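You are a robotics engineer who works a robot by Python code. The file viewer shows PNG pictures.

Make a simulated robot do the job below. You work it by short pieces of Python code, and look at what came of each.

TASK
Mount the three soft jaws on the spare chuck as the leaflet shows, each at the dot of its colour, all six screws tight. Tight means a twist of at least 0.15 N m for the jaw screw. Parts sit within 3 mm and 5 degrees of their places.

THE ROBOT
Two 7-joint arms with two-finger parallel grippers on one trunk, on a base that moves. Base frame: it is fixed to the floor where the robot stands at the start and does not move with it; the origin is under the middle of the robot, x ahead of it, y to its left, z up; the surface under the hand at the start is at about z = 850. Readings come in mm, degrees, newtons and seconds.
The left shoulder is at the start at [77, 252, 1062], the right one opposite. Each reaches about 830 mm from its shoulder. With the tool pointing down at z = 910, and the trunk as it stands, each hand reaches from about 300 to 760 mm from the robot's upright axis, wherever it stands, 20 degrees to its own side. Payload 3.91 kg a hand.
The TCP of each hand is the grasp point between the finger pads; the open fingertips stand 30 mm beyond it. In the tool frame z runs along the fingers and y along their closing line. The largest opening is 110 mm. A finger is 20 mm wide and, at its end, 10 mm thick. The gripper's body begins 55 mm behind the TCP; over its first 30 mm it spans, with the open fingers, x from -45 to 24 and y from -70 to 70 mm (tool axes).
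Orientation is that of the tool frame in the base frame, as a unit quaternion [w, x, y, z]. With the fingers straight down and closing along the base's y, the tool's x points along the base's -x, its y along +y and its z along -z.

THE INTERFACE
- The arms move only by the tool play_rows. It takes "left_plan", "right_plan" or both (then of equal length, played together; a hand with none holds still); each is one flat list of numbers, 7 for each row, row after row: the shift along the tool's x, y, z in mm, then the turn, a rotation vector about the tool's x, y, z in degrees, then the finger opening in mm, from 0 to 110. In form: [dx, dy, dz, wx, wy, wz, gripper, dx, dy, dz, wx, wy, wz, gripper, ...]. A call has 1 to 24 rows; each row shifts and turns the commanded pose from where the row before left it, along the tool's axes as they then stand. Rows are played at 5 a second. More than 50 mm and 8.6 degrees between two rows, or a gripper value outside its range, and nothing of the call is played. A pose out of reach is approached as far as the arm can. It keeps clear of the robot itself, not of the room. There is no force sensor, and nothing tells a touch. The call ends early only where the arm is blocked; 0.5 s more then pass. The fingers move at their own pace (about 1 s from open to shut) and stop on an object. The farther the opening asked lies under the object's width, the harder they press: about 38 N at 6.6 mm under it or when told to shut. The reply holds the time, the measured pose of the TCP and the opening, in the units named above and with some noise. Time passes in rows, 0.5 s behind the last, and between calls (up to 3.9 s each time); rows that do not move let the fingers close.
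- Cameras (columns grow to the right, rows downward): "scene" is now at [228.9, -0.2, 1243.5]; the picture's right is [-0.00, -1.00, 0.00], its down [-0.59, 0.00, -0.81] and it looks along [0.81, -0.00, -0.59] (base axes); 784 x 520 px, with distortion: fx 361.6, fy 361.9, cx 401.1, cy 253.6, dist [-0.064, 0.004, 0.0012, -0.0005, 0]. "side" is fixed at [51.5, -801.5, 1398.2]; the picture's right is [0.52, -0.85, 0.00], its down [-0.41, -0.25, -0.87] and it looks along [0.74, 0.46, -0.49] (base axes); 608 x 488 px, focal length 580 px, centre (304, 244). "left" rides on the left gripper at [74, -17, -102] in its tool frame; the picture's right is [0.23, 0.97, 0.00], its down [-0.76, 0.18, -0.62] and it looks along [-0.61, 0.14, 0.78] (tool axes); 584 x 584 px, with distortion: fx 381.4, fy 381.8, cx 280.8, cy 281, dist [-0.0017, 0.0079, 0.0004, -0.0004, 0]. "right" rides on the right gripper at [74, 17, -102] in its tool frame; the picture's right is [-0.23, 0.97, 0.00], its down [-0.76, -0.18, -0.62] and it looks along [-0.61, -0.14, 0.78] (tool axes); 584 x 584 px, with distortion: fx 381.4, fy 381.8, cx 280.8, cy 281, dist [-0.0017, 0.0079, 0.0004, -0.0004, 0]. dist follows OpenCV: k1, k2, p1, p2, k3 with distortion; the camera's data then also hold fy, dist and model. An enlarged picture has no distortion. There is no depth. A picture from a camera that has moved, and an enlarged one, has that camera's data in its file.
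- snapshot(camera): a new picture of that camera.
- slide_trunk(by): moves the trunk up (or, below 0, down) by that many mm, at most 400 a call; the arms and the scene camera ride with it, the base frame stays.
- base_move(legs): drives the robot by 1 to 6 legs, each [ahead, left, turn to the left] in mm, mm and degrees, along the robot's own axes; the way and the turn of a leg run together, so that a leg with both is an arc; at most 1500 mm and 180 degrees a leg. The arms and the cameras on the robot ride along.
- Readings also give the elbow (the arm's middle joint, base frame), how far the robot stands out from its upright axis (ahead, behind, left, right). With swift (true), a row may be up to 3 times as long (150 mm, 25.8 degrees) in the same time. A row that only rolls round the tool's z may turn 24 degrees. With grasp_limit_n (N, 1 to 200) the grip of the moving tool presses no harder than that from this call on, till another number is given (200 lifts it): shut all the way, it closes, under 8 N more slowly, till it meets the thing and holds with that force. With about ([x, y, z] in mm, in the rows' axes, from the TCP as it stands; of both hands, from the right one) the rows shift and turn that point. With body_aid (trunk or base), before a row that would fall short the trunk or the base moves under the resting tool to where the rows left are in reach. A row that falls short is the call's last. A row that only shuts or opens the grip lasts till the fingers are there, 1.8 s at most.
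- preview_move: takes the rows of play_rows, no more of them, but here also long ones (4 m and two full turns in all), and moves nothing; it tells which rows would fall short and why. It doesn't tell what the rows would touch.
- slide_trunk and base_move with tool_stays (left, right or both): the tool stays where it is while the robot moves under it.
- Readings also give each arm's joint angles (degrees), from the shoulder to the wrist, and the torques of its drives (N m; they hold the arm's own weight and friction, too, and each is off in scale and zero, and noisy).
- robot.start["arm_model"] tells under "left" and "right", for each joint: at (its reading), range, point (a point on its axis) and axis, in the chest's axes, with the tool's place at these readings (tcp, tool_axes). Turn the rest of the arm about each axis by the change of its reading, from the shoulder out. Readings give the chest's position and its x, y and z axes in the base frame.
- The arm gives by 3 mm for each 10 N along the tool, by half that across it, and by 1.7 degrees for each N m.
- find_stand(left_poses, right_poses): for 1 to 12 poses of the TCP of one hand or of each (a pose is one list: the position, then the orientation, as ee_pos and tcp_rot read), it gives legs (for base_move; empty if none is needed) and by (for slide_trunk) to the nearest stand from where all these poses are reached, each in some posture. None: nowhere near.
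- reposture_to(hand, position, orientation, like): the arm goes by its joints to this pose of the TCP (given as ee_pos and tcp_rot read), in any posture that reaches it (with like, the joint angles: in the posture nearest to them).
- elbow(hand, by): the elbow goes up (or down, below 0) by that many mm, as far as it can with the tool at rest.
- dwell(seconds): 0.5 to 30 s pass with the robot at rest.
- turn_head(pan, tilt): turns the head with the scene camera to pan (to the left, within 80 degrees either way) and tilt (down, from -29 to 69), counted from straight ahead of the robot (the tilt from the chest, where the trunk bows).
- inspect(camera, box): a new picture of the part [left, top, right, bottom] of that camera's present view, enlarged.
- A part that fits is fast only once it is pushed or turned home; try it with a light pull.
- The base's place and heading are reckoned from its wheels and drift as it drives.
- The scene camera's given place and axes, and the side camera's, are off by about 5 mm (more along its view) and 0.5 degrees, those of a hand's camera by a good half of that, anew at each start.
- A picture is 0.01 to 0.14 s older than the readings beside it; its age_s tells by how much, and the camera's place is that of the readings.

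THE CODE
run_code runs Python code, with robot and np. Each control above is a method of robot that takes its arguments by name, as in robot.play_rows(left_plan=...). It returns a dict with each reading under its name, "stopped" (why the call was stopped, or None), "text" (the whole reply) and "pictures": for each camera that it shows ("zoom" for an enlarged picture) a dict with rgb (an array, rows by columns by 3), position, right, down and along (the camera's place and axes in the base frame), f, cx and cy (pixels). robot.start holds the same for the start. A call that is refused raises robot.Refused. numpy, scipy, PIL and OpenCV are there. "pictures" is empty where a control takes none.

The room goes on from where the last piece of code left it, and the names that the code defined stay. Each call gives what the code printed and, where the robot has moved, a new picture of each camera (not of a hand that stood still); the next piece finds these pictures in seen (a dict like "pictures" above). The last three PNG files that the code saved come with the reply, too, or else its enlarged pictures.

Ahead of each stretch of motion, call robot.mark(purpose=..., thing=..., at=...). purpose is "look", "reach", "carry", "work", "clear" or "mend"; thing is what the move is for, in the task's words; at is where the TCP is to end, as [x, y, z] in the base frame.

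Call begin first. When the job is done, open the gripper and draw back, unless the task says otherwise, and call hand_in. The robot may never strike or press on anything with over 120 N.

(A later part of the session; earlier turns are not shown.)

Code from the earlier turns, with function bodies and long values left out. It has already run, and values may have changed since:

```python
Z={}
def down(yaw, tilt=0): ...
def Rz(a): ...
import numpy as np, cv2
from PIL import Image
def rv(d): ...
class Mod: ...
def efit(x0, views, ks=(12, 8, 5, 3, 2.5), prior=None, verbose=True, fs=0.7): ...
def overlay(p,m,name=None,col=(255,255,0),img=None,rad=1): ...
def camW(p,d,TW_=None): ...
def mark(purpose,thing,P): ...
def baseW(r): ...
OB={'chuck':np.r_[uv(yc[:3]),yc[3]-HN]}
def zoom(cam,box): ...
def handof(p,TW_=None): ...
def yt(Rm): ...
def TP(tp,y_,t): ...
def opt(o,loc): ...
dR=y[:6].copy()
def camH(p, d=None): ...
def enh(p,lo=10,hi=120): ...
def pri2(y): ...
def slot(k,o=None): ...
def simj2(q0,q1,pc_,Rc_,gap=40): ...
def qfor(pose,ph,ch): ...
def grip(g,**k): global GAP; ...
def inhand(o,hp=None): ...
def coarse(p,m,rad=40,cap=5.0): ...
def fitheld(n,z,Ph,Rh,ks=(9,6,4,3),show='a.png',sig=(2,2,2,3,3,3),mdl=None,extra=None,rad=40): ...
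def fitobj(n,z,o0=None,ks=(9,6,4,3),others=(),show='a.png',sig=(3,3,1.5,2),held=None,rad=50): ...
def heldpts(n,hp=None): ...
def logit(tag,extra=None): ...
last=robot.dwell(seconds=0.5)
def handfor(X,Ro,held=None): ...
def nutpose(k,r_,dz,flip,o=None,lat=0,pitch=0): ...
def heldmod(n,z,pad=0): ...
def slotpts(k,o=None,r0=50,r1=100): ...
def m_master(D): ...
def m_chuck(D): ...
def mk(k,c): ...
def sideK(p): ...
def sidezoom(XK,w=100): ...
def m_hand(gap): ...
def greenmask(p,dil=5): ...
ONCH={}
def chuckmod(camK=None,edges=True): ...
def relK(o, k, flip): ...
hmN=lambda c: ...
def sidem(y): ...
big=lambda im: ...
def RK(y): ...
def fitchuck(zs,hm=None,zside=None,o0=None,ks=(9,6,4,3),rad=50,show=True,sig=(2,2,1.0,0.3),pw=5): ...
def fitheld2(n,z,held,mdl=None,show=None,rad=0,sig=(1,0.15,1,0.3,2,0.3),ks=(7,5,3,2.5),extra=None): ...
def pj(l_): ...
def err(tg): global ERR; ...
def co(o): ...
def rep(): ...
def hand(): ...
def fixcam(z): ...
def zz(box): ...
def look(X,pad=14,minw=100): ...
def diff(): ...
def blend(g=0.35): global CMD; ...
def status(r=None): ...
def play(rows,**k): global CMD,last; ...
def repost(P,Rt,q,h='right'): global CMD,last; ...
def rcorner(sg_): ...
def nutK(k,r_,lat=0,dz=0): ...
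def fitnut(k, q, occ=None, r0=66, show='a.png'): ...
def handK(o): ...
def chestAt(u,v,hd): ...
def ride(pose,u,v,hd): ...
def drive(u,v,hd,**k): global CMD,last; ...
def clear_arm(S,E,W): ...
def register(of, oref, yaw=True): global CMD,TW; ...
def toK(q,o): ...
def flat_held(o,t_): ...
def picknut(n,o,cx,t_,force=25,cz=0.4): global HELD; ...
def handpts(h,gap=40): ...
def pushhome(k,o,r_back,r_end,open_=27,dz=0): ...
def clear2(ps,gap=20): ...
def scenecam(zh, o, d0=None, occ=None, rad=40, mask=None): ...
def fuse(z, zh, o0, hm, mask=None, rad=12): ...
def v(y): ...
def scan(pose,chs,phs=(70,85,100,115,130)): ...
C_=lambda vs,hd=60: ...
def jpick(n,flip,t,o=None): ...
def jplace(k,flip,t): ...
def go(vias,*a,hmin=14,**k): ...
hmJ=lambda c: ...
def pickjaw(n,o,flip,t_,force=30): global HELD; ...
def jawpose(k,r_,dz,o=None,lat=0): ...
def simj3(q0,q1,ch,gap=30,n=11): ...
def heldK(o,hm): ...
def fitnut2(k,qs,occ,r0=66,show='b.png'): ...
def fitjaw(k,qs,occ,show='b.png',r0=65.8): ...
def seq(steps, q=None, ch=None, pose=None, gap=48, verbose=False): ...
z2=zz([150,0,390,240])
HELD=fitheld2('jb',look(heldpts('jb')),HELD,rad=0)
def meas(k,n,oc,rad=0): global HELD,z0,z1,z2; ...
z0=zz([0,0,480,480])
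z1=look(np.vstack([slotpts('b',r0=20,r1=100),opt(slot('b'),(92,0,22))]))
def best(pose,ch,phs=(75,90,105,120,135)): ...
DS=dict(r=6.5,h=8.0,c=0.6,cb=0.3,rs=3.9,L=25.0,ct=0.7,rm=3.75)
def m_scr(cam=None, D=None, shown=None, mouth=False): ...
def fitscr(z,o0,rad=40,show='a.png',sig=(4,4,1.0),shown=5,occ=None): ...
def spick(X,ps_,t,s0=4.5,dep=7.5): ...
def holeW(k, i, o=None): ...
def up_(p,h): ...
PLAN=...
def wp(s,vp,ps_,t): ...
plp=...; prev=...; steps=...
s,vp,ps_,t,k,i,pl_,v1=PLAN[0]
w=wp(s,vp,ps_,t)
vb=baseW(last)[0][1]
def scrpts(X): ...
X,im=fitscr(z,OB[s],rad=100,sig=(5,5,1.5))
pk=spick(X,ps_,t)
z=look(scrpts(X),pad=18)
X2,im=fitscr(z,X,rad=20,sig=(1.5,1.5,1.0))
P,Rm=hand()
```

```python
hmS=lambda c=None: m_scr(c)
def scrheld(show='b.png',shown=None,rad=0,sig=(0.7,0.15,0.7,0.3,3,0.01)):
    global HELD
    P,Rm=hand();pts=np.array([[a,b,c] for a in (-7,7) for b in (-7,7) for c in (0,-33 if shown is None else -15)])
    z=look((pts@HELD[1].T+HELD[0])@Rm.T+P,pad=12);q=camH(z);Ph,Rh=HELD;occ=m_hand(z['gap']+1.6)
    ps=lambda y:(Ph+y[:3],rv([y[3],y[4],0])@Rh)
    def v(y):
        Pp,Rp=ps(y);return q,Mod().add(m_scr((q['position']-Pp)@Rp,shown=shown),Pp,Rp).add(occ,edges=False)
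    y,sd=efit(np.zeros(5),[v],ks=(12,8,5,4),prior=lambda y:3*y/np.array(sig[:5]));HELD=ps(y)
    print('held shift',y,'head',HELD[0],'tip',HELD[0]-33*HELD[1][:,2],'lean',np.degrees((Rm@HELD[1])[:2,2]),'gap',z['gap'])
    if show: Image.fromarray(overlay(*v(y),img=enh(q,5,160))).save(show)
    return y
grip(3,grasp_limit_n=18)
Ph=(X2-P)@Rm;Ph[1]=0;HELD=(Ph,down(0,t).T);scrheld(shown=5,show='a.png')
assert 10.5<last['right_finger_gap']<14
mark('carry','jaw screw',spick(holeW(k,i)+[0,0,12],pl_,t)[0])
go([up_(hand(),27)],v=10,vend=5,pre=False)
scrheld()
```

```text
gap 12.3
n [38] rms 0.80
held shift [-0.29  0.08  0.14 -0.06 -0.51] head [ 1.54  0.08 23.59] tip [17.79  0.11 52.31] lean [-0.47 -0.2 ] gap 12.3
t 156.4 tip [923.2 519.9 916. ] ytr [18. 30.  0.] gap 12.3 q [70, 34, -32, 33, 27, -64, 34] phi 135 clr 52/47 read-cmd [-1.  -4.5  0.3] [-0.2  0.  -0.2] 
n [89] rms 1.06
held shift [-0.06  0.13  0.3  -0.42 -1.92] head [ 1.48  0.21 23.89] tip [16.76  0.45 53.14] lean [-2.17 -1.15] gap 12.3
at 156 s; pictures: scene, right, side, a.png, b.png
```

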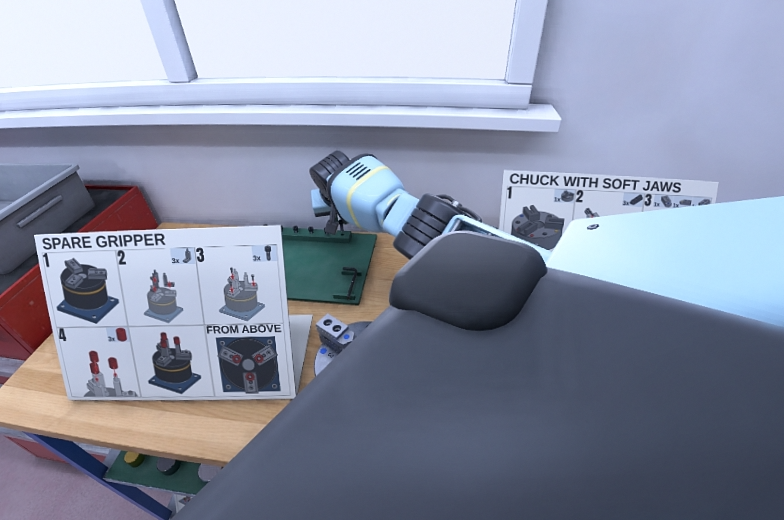

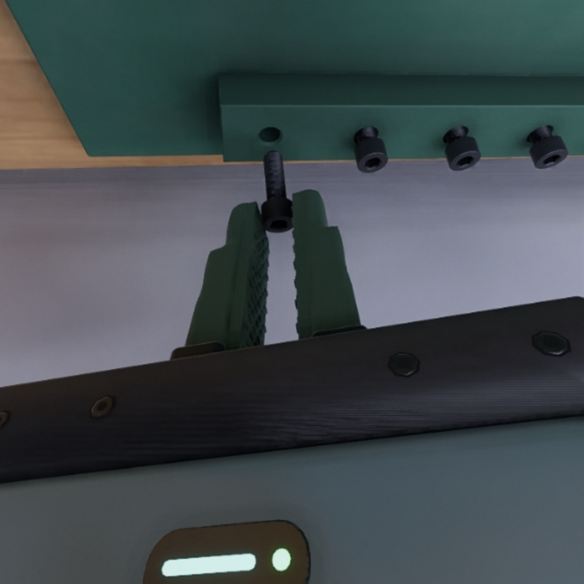

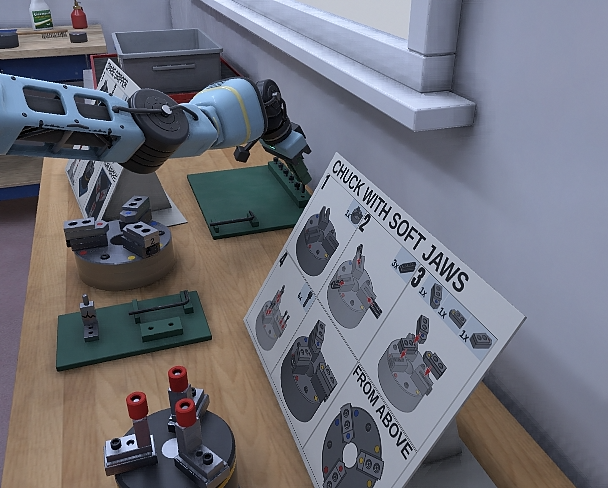

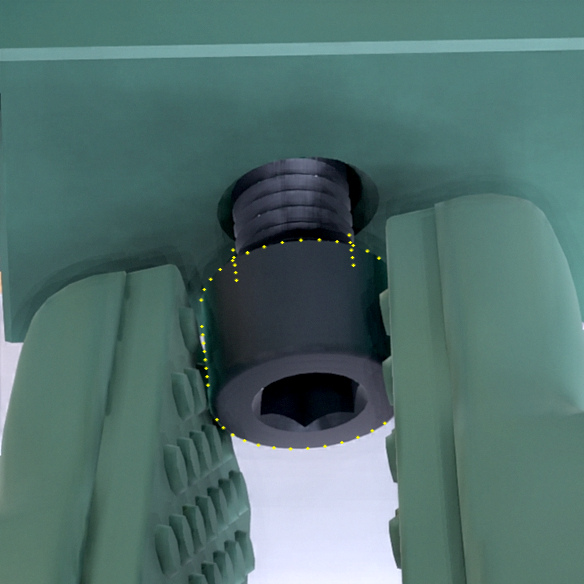

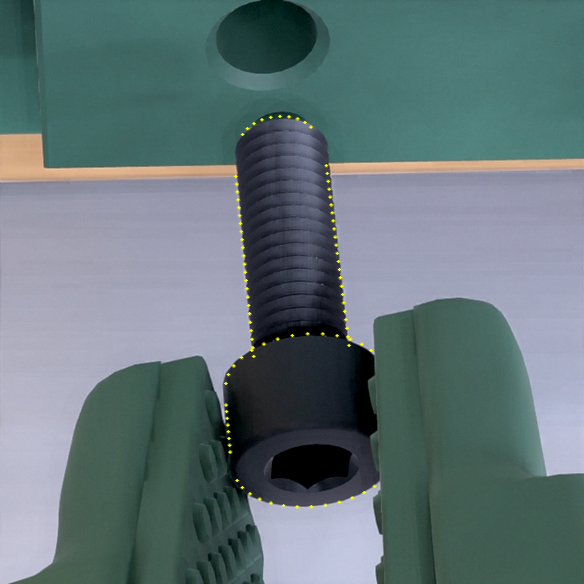

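```python
z=zz([226,140,326,240]);Z['sheld']=z
HELD=(np.array([1.54,0.08,23.59]),down(0,t).T)
q=camH(z);Ph,Rh=HELD
def mk(y):
    D=dict(DS);D.update(rs=y[0],L=y[1],r=y[2]);Pp=Ph+[y[3],y[4],y[5]];return q,Mod().add(m_scr((q['position']-Pp)@Rh,D),Pp,Rh).add(m_hand(14),edges=False)
y0=np.array([3.9,25,6.5,0,0,0]);y,sd=efit(y0,[mk],ks=(10,6,4),prior=lambda y:3*(y-y0)/[0.2,0.5,0.02,0.3,0.15,0.3]);print(y,sd)
im=overlay(*mk(y),img=enh(q,3,110));Image.fromarray(np.hstack([big(enh(q,3,110)),big(im)])).save('a.png')
zs=zoom('side',[272,140,332,188]);Image.fromarray(enh(zs,0,160)).save('b.png')
```

```text
n [74] rms 1.09
[ 3.77 24.81  6.5  -0.09  0.16  0.05] [0.03 0.08 0.01 0.05 0.03 0.09]
at 156 s; pictures: a.png, b.png
```

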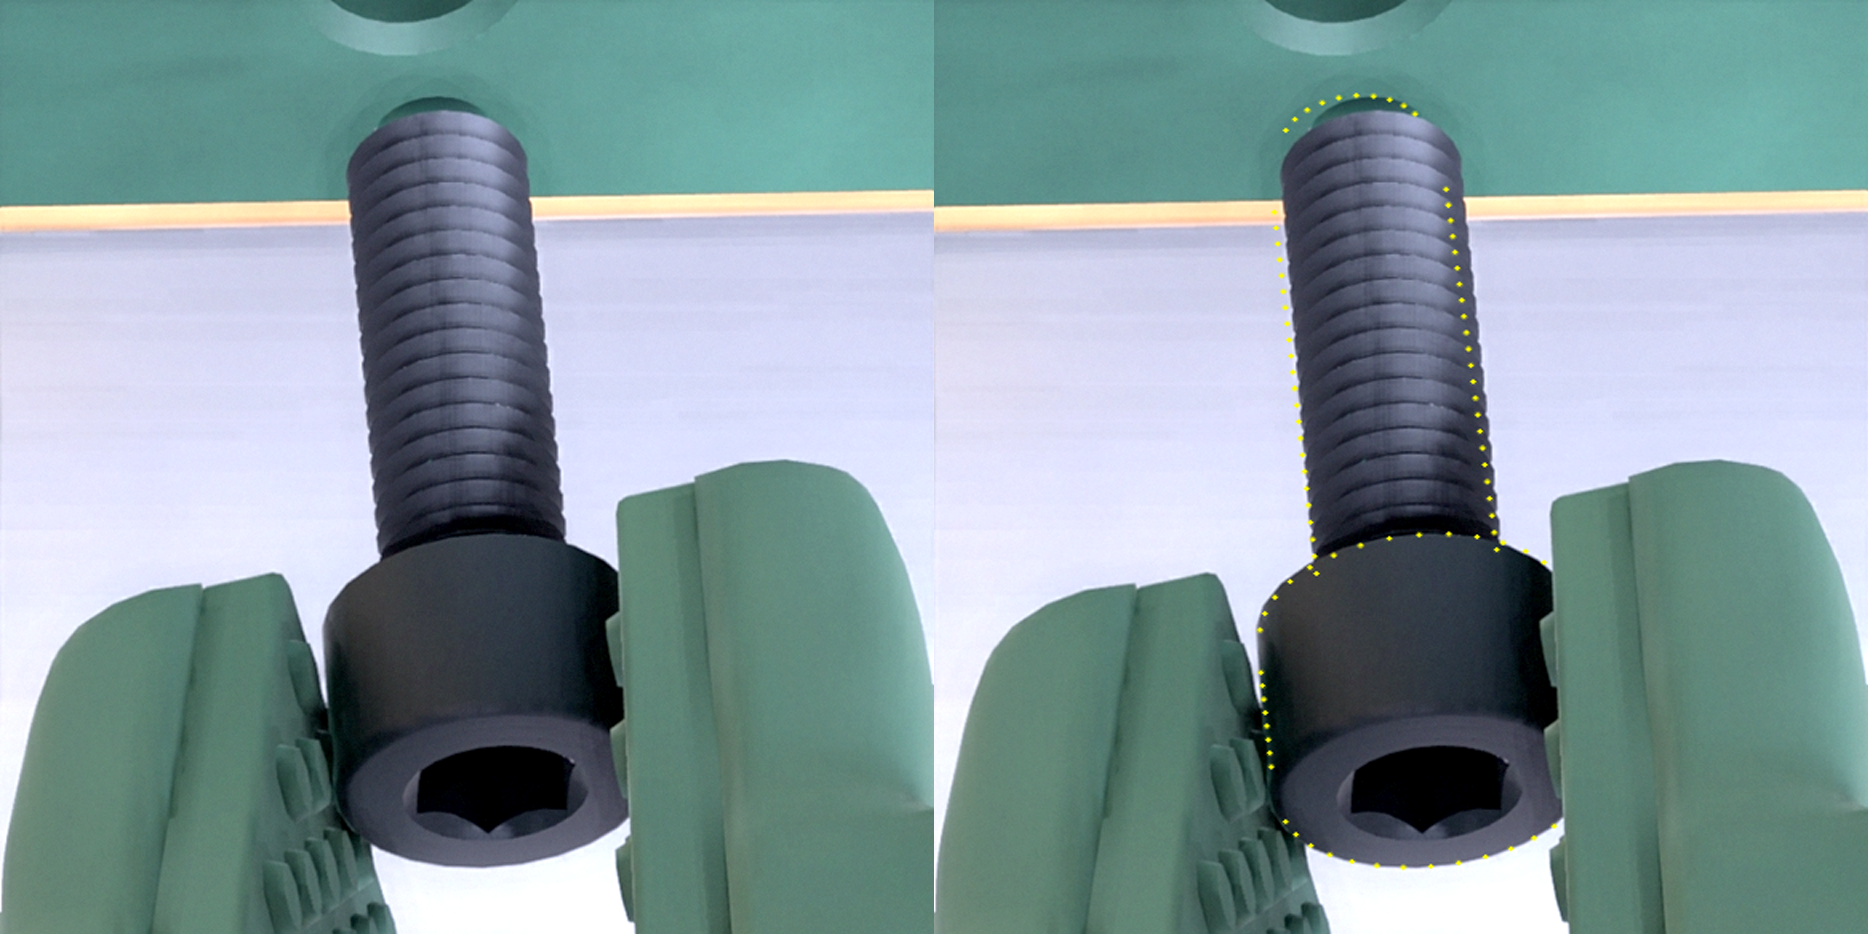

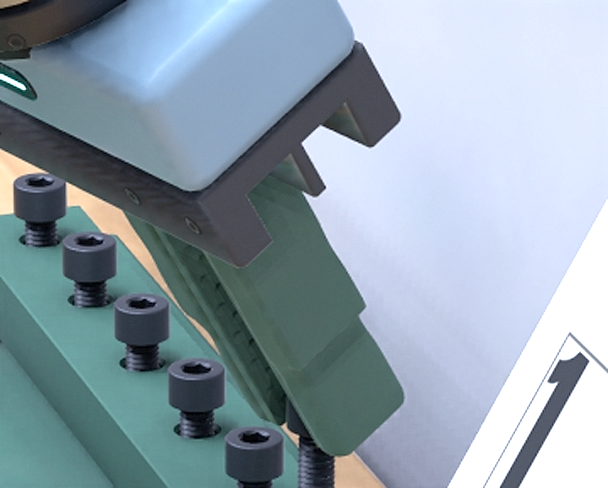

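```python
DS.update(rt=2.9,Lc=23.6,rs=3.95)
def m_scr(cam=None,D=None,shown=None,mouth=False):
    D=D or DS;m=Mod();r_,h,c,cb,rs,L=[D[k] for k in 'r h c cb rs L'.split()]
    if cam is not None:
        a=np.degrees(np.arctan2(cam[1],cam[0]));d=np.hypot(cam[0],cam[1])
        m.circ((0,0,-0.3*c),r_-0.3*c,16,'top',a+100,a+260+160/16)
        m.circ((0,0,-h+0.3*cb),r_-0.3*cb,16,'bot',a-80,a+80+160/16)
        for g in (1,-1):
            b=np.radians(a)+g*np.arccos(r_/d);e=np.array([np.cos(b),np.sin(b)]);m.seg((*(r_*e),-1),(*(r_*e),-h+0.6),8,'side')
            b=np.radians(a)+g*np.arccos(rs/d);e=np.array([np.cos(b),np.sin(b)]);l=(L-2) if shown is None else shown+1.5
            if l>4.5: m.seg((*(rs*e),-h-4),(*(rs*e),-h-l),int(l-3),'shank')
        if shown is None: m.circ((0,0,-h-L),D['rt'],6,'tip',a-35,a+35+12);m.circ((0,0,-h-D['Lc']),rs,12,'tip',a-70,a+70+12)
        if mouth: m.circ((0,0,0),D['rm'],8,'mouth',a-60,a+60+15)
    m.cyl((0,0),r_-0.7,-h+0.3,-0.6,12);m.cyl((0,0),2.3,-h-L+0.8,-h,8);return m
def mk(y):
    D=dict(DS);D.update(rs=y[0],Lc=y[1],rt=y[2]);Pp=Ph+[y[3],y[4],y[5]];Rp=Rh@rv([y[6],0,0]);return q,Mod().add(m_scr((q['position']-Pp)@Rp,D),Pp,Rp).add(m_hand(14),edges=False)
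best_=None
for rl in (-0.9,0.9):
    y0=np.array([3.95,23.2,2.9,0,0.1,0,rl]);y,sd=efit(y0,[mk],ks=(6,5,4),prior=lambda y:3*(y-y0)/[0.2,0.5,0.5,0.3,0.15,0.3,2]);print(y,sd)
    Image.fromarray(big(overlay(*mk(y),img=enh(q,3,110)))).save('a.png' if rl<0 else 'b.png')
```

```text
n [51] rms 0.82
[ 3.94 23.26  2.85 -0.01  0.1  -0.02 -0.87] [0.05 0.07 0.07 0.04 0.02 0.07 0.14]
n [93] rms 0.53
[ 3.91 23.04  2.54 -0.   -0.02 -0.08  1.5 ] [0.01 0.02 0.03 0.02 0.01 0.04 0.03]
at 156 s; pictures: a.png, b.png
```

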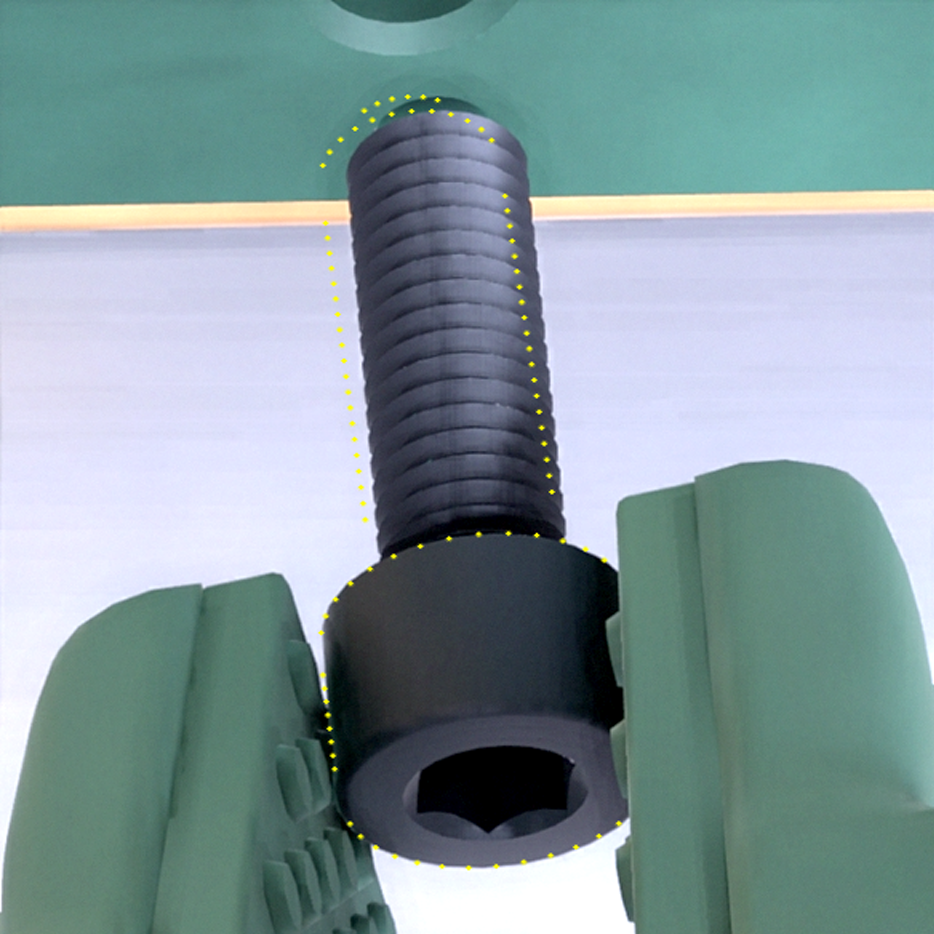

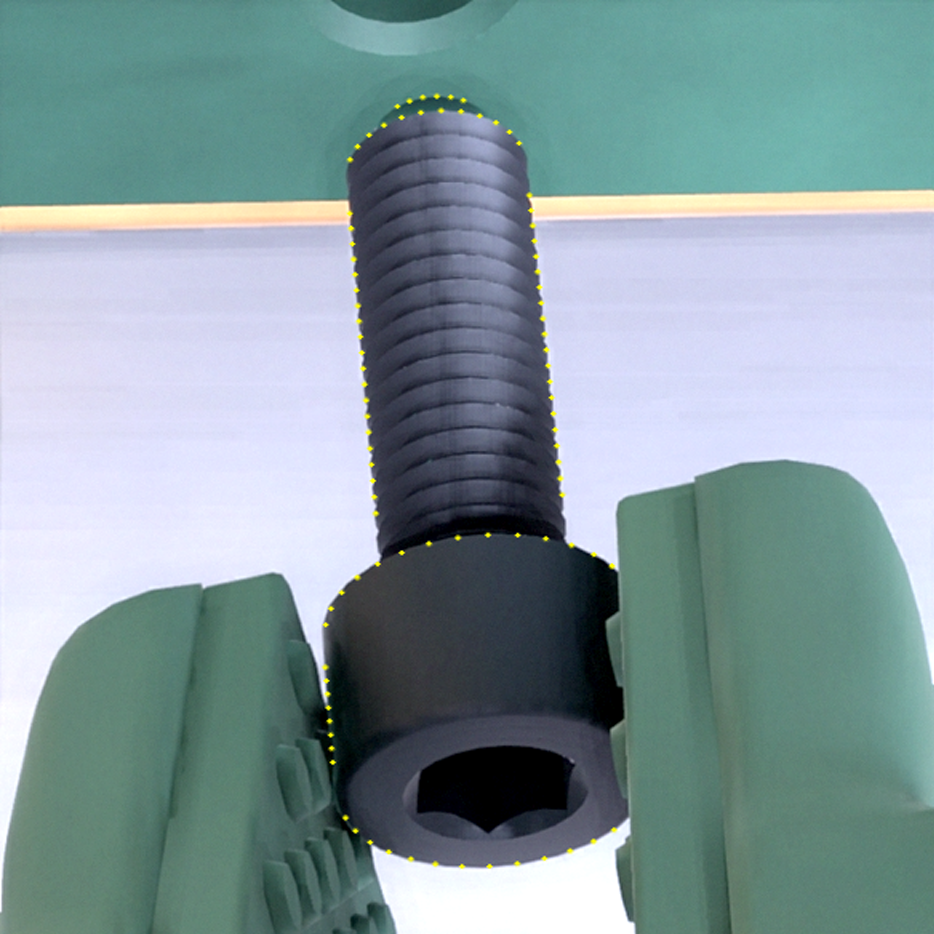

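```python
DS.update(rs=3.91,Lc=23.04,rt=2.54)
def scrheld(show='b.png',shown=None,sig=(0.5,0.15,0.5,2,1.0),ks=(14,9,6,4)):
    global HELD
    P,Rm=hand();pts=np.array([[a,b,c] for a in (-7,7) for b in (-7,7) for c in (0,-33 if shown is None else -15)])
    z=look((pts@HELD[1].T+HELD[0])@Rm.T+P,pad=8);q=camH(z);Ph,Rh=HELD;occ=m_hand(z['gap']+1.6)
    ps=lambda y:(Ph+y[:3],Rh@rv([y[3],y[4],0]))
    def v(y):
        Pp,Rp=ps(y);return q,Mod().add(m_scr((q['position']-Pp)@Rp,shown=shown),Pp,Rp).add(occ,edges=False)
    y,sd=efit(np.zeros(5),[v],ks=ks,prior=lambda y:3*y/np.array(sig[:5]));HELD=ps(y)
    print('held shift',y,'head',HELD[0],'tip',HELD[0]-33*HELD[1][:,2],'lean',np.degrees((Rm@HELD[1])[:2,2]),'gap',z['gap'])
    if show: Image.fromarray(overlay(*v(y),img=enh(q,5,160))).save(show)
    return y
HELD=(Ph+y[3:6],Rh@rv([y[6],0,0]));scrheld(ks=(6,4))
def scrpose(k,i,ps_,h,o=None,dxy=(0,0)):
    # h: height of the screw's tip over the jaw's top
    return handfor(holeW(k,i,o)+[*dxy,33+h],Rz(ps_))
go([TP((850,450,975),28,30),TP((690,410,1010),45,30),scrpose(k,i,pl_,24),scrpose(k,i,pl_,8)],v=40,vend=6)
def holefit(k,i,o0=None,rad=50,sig=(4,4,1.5,0.6)):
    global z0,z1,z2
    z0=zz([0,0,480,480]);z2=zz([130,0,410,280]);z1=look(np.vstack([slotpts(k,o0,r0=22,r1=95),opt(slot(k,o0),(92,0,22))]))
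    o=fitchuck([z0,z2,z1],hmS,o0=o0,sig=sig,rad=rad)
    P,Rm=hand();A=Rm@HELD[1];tp=P+Rm@HELD[0]-33*A[:,2];print('screw tip from the hole (slot axes)',(tp-holeW(k,i,o))@Rz(slot(k,o)[3]),'lean',np.degrees(A[:2,2]));return o
scrheld(ks=(9,6,4));oc=holefit(k,i)
```

```text
n [93] rms 0.31
held shift [ 0.05 -0.02 -0.1   0.08 -0.1 ] head [ 1.59  0.04 23.41] tip [18.04  0.95 52.01] lean [ 0.4  -1.54] gap 12.3
plan: rows 13 margin 11 arm 51 hand 51 lowest 979 tip 54 err -0.0 q end [32, 59, -26, 132, 44, -90, 47] phi 115
t 159.3 tip [578.1 451.  986.2] ytr [60.6 29.9 -1.6] gap 12.3 q [33, 60, -28, 133, 44, -89, 48] phi 114 clr 132/68 read-cmd [ 0.5 -1.4 -0.4] [-0.1 -0.1  0.1] 
n [92] rms 0.42
held shift [-0.08 -0.02 -0.03  0.04 -0.1 ] head [ 1.51  0.02 23.38] tip [17.9   0.96 52.01] lean [-0.06 -0.07] gap 12.3
n [337, 311, 310] rms 0.57
chuck [535.86 384.08 928.09 180.41   0.01   0.01] shift [-1.64  3.58 -0.41 -0.15  0.01  0.01] sd [0.03 0.03 0.04 0.02 0.01 0.01]
screw tip from the hole (slot axes) [-2.74 -3.66  8.28] lean [-0.06 -0.07]
at 159 s; pictures: scene, right, side, b.png, a.png
```

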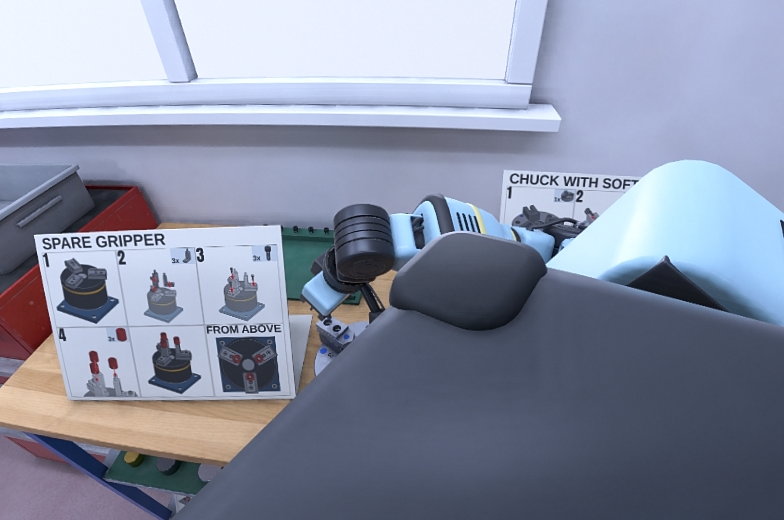

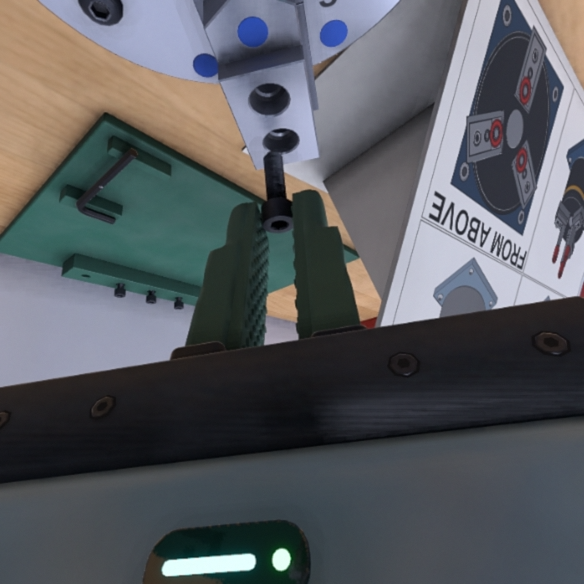

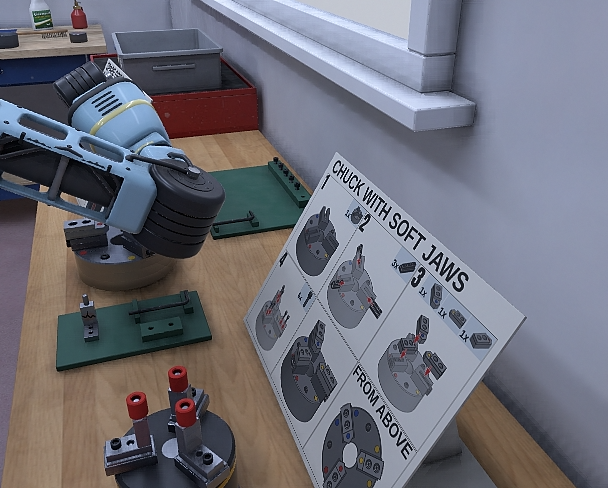

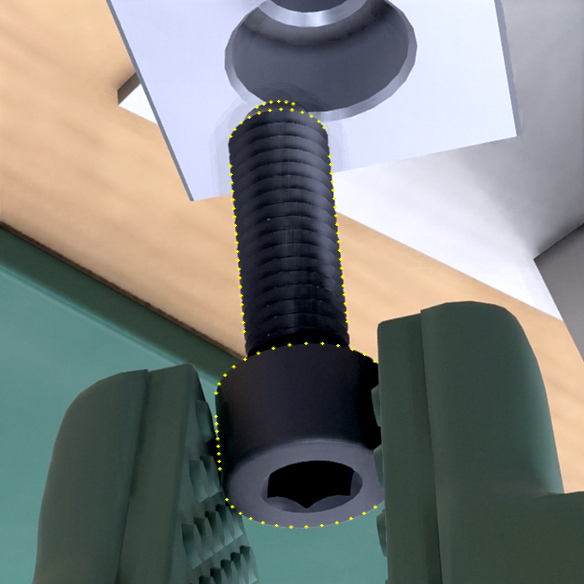

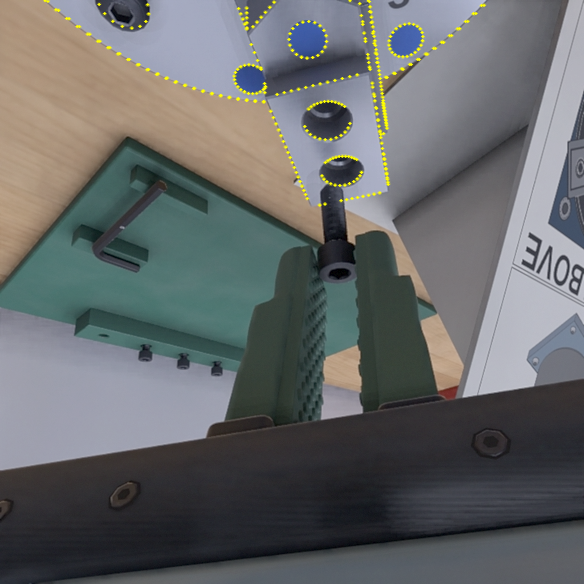

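```python
register(oc,OB['chuck']);oc=np.r_[OB['chuck'][:2],oc[2],OB['chuck'][3]]
go([scrpose(k,i,pl_,3,oc),scrpose(k,i,pl_,-4,oc)],v=8,vend=3,pre=False)
oc2=holefit(k,i,oc,rad=8,sig=(2,2,1.5,0.5));zc=look(holeW(k,i,oc2)+np.array([[9,9,0],[-9,-9,-8],[0,0,25]]));Image.fromarray(enh(zc,5,220)).save('b.png')
```

```text
TW [-6.16  5.76  0.69]
t 160.2 tip [577.8 451.7 973.9] ytr [60.6 29.8 -1.6] gap 12.3 q [33, 58, -29, 132, 42, -89, 49] phi 114 clr 130/63 read-cmd [ 0.3 -2.9 -0.7] [ 0.  -0.1 -0.4] 
n [360, 321, 319] rms 0.57
chuck [537.34 380.15 927.97 180.96  -0.03   0.1 ] shift [-0.16 -0.35 -0.13  0.4  -0.03  0.1 ] sd [0.02 0.02 0.04 0.02 0.01 0.01]
screw tip from the hole (slot axes) [ 0.39 -0.51 -3.87] lean [-0.  0.]
at 160 s; pictures: scene, right, side, a.png, b.png
```

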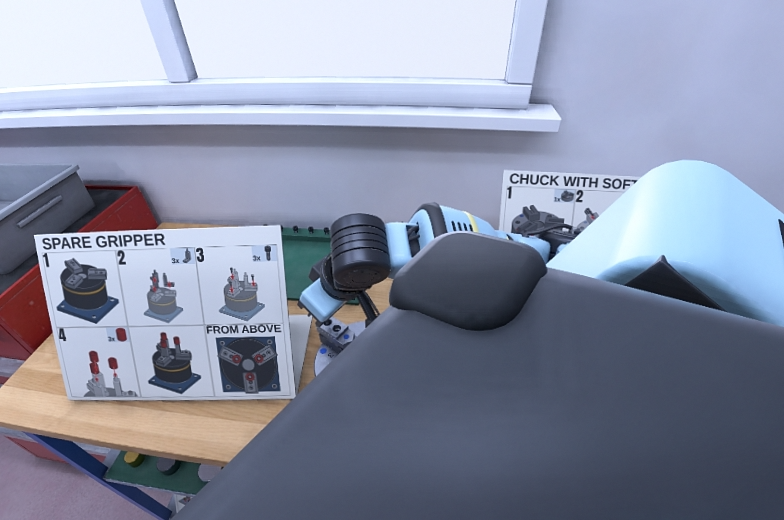

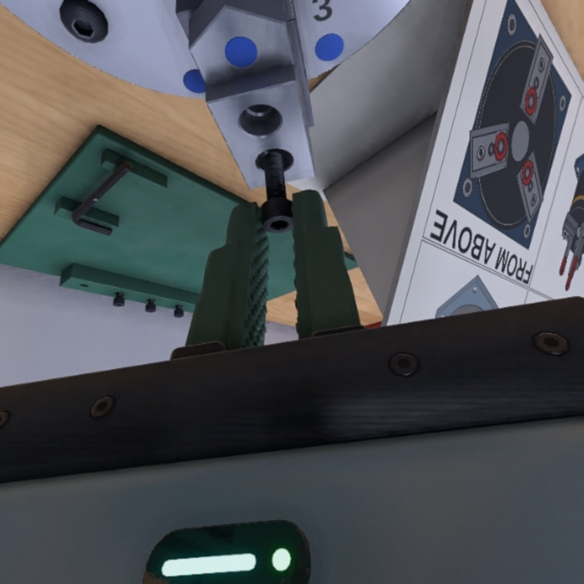

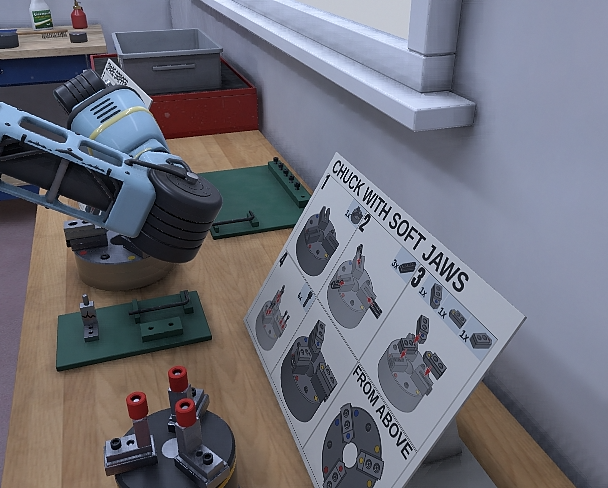

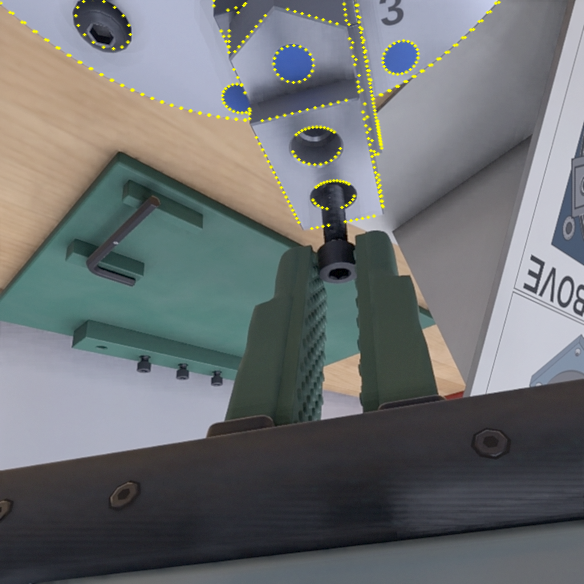

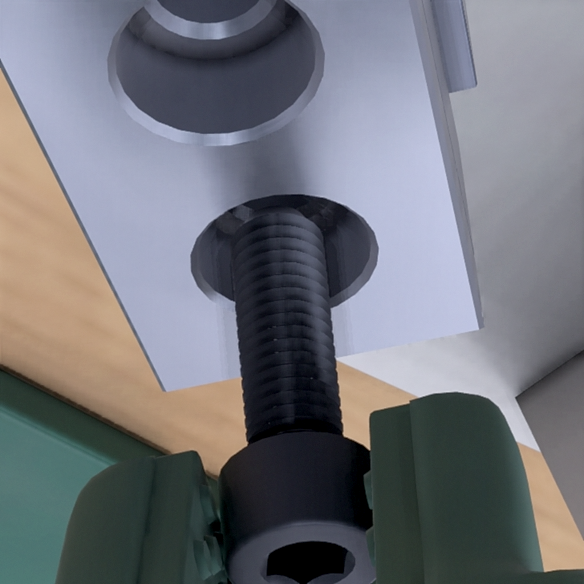

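```python
go([scrpose(k,i,pl_,-6,oc2),scrpose(k,i,pl_,-20.5,oc2)],v=6,vend=3,pre=False)
Hh=HELD;scrheld(shown=4,ks=(9,6,4));oc3=holefit(k,i,oc2,rad=0,sig=(2,2,1.5,0.5));y=fitjaw(k,[toK(camW(z1,dR,z1['TW']),oc3)],heldK(oc3,hmS),r0=66.2,show=None)
```

```text
t 161.5 tip [577.1 451.6 957.3] ytr [60.6 29.8 -1.6] gap 12.3 q [31, 58, -30, 131, 39, -86, 49] phi 114 clr 130/58 read-cmd [ 1.  -2.  -0.2] [-0.  -0.1 -0.4] 
n [38] rms 0.52
held shift [ 0.03  0.01 -0.08 -0.1  -0.24] head [ 1.54  0.03 23.3 ] tip [17.82  0.91 51.99] lean [-0.21 -0.16] gap 12.3
n [361, 310, 312] rms 0.50
chuck [537.09 380.14 928.28 181.02  -0.08   0.07] shift [-0.25 -0.    0.31  0.06 -0.08  0.07] sd [0.02 0.02 0.03 0.01 0.01 0.01]
screw tip from the hole (slot axes) [  0.19  -0.34 -20.76] lean [-0.21 -0.16]
n [147] rms 0.50
jaw b [66.24  0.09  0.29 -0.03]
at 161 s; pictures: scene, right, side, b.png, a.png
```

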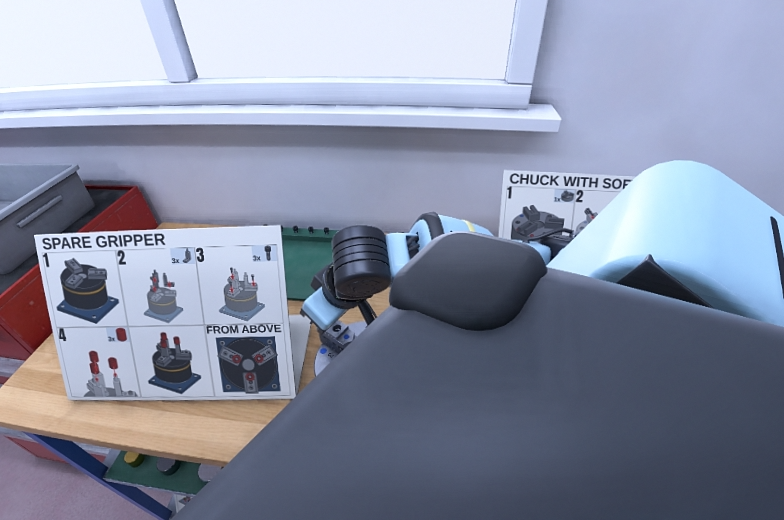

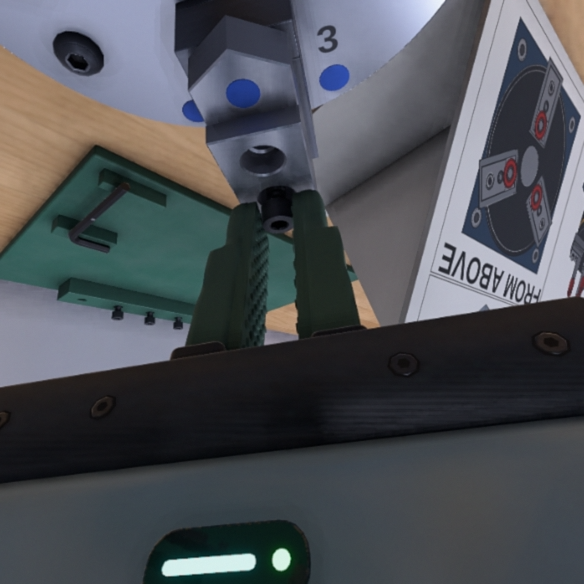

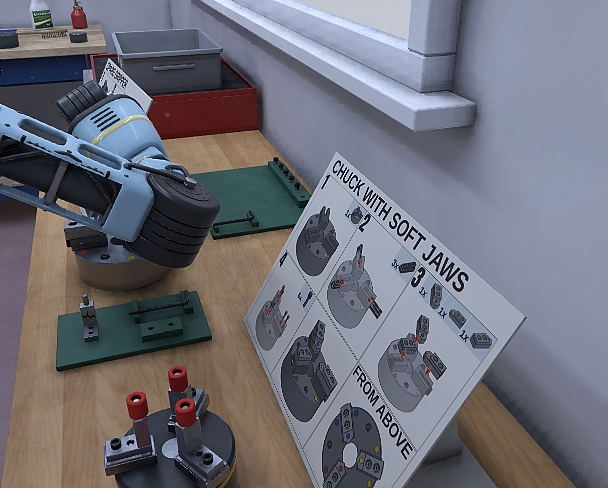

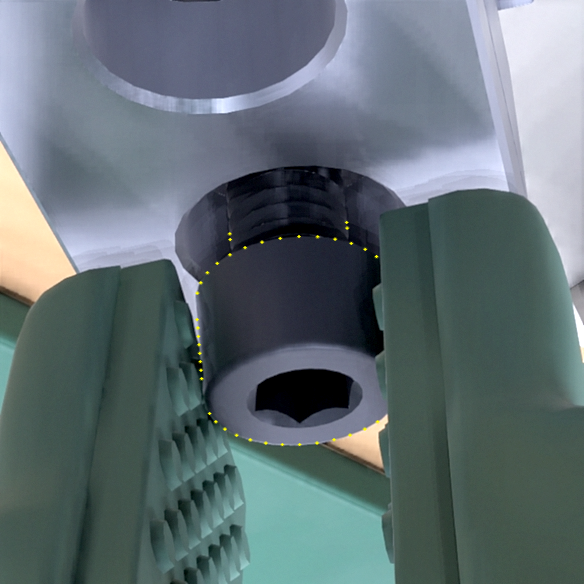

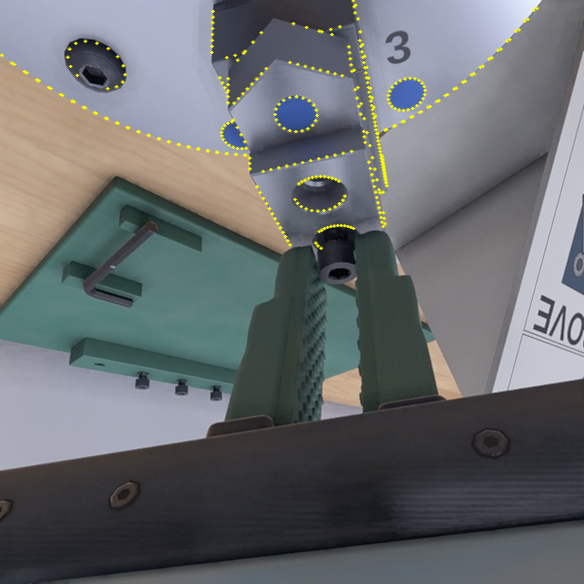

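```python
mark('clear','jaw screw',hand()[0]+[0,0,25])
grip(26)
def seated(k,i,o,h0=6.5,show='b.png'):
    H=holeW(k,i,o);z=look(H+np.array([[a,b,c] for a in (-8,8) for b in (-8,8) for c in (0,9)]),pad=10);q=camW(z,dR,z['TW']);oc_=Mod().add(m_hand(z['gap']),*handof(z,z['TW']),edges=False)
    def v(y):
        X=H+y;m=Mod();c=q['position']-X;a=np.degrees(np.arctan2(c[1],c[0]));d=np.hypot(*c[:2]);m.circ((0,0,-0.18),6.32,16,'top',a+100,a+270);m.circ((0,0,0),DS['rm'],8,'mouth',a-60,a+75)
        for g in (1,-1): b=np.radians(a)+g*np.arccos(6.5/d);e=6.5*np.array([np.cos(b),np.sin(b)]);m.seg((*e,-1),(*e,-4),5)
        return q,Mod().add(m,X).add(oc_,edges=False)
    y0=np.array([0,0,h0]);d,e=coarse(*v(y0),50);ys=y0+d-e*((d[:2]@e[:2])/(e[:2]@e[:2]))
    y,sd=efit(ys,[v],ks=(9,6,4),prior=lambda y:4*(y-y0)/[0.4,0.4,4]);print('head top over the jaw',y)
    if show: Image.fromarray(overlay(*v(y),img=enh(q,5,200))).save(show)
    return y
y=seated(k,i,oc3)
```

```text
gap 26.4
n [34] rms 0.98
head top over the jaw [ 0.36 -0.3   5.  ]
at 162 s; pictures: scene, right, side, b.png
```

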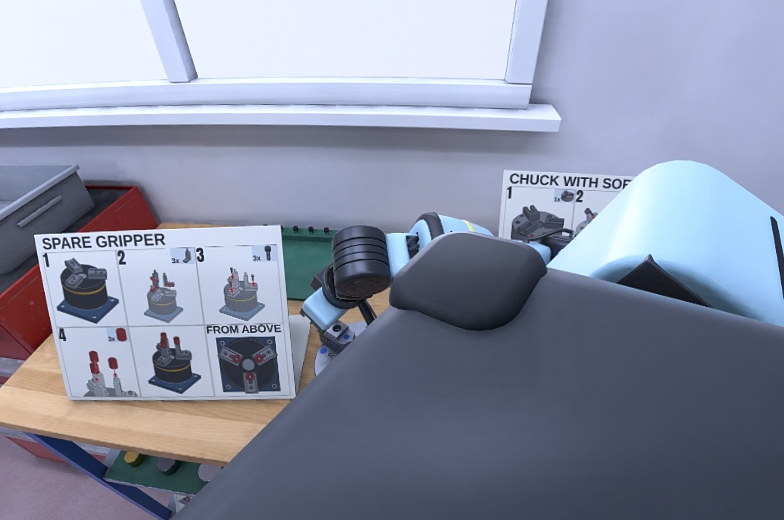

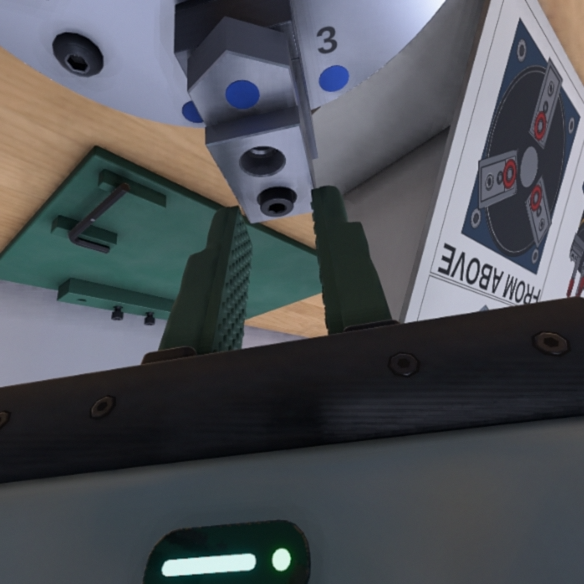

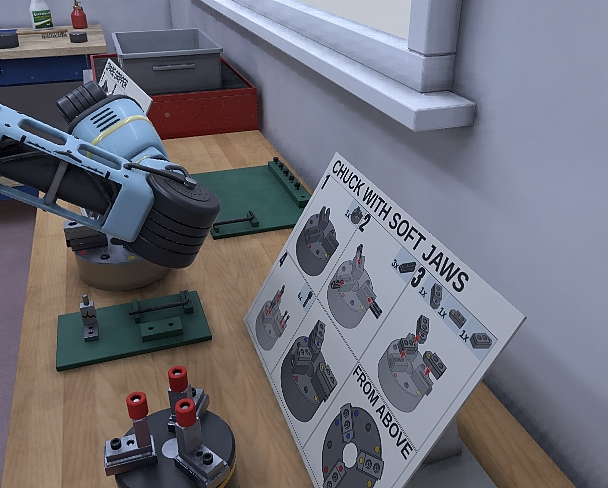

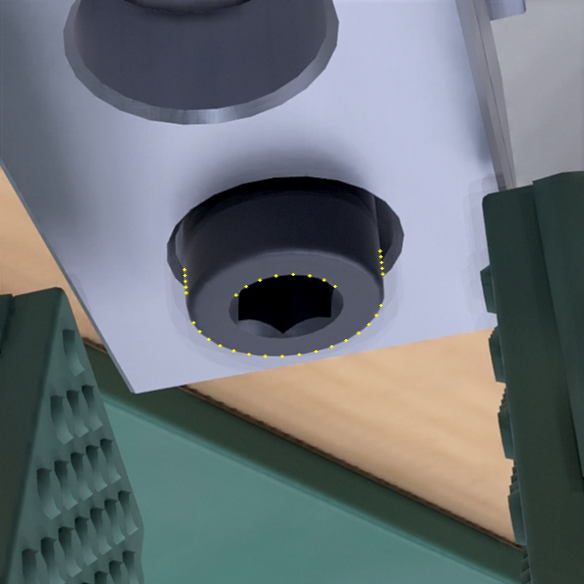

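```python
Z['seat_b1']=look(holeW(k,i,oc3)+np.array([[8,8,0],[-8,-8,9]]));Z['seat_b1_oc']=oc3.copy()
ONCH['sb1']=('s',np.r_[(holeW(k,i)-OB['chuck'][:3])@Rz(OB['chuck'][3])+[0,0,5.0],0])
for j in range(5): OB['s%d'%j][:3]=[918.8,515.0+42*(5-j),894.2]
def toscrew(n,lift=True):
    global s,vp,ps_,t,k,i,pl_,v1,X,X2,HELD
    s,vp,ps_,t,k,i,pl_,v1=PLAN[n];pk=spick(OB[s],ps_,t);w=wp(s,vp,ps_,t);vb=baseW(last)[0][1];y0=yt(hand()[1])[0]%360
    mark('reach','jaw screw',pk[0])
    go([up_(hand(),22),TP((680,395,1000),(y0+ps_+8)/2,t),(w[0]+[0,vb-vp,0],w[1])],gap=26,v=42)
    drive(97,vp,60)
    go([up_(pk,22)],v=30,vend=8)
    z=look(scrpts(OB[s]),pad=22);X,im=fitscr(z,OB[s],rad=110,sig=(5,5,1.5))
def takescrew():
    global X2,HELD
    pk=spick(X,ps_,t);go([up_(pk,12),pk],v=12,vend=4,pre=False)
    z=look(scrpts(X),pad=18);X2,im=fitscr(z,X,rad=20,sig=(1.5,1.5,1.0),show=None);P,Rm=hand();Ph=(X2-P)@Rm;print('head top in hand',Ph,'wanted',(X-P)@Rm)
    if np.abs(X2-X).max()>0.9:
        go([spick(X2,ps_,t)],v=4,vend=3,pre=False);P,Rm=hand();Ph=(X2-P)@Rm
    grip(3,grasp_limit_n=18);Ph[1]=0;HELD=(Ph,down(0,t).T);scrheld(shown=5,show=None,ks=(9,6,4))
    assert 10.5<last['right_finger_gap']<14
    mark('carry','jaw screw',spick(holeW(k,i)+[0,0,12],pl_,t)[0])
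    go([up_(hand(),27)],v=10,vend=5,pre=False);H0=HELD;b_=None
    for rl in (-1.5,0,1.5):
        HELD=(H0[0],H0[1]@rv([rl,0,0]));scrheld(show=None);print('  start',rl)
    HELD=(H0[0],H0[1]@rv([1.0,0,0]));scrheld()
toscrew(1)
```

```text
plan: rows 9 margin 11 arm 113 hand 63 lowest 1029 tip 57 err -0.0 q end [39, 61, -21, 95, 43, -82, 48] phi 115
t 164.3 tip [824.9 408.8 980.1] ytr [26.  29.9 -0. ] gap 26.4 q [38, 61, -20, 95, 43, -83, 48] phi 115 clr 113/106 read-cmd [-0.1 -2.5  0.2] [-0.1  0.1  0. ] 
ride clearance [103. 103. 149. 979.]
base [ 90.4  293.88] 60.3 None
t 165.8 tip [818.7 458.2 979.7] ytr [25.7 29.9 -0. ] gap 26.4 q [38, 61, -20, 95, 43, -83, 48] phi 115 clr 98/97 read-cmd [ 2.7  1.9 -0.8] [-0.   0.   0.3] 
plan: rows 7 margin 32 arm 53 hand 47 lowest 967 tip 50 err -0.0 q end [68, 35, -31, 37, 28, -64, 34] phi 133
t 167.8 tip [924.1 559.9 911. ] ytr [18.2 30.  -0.1] gap 26.4 q [70, 34, -31, 32, 28, -62, 32] phi 135 clr 50/46 read-cmd [ 1.9  2.8 -0.6] [-0.2 -0.   0.4] 
n [52] rms 0.56
screw [916.46 551.82 893.37] shift [-2.34 -5.18 -0.83] sd [0.11 0.02 0.09]
at 168 s; pictures: scene, right, left, side, a.png
```

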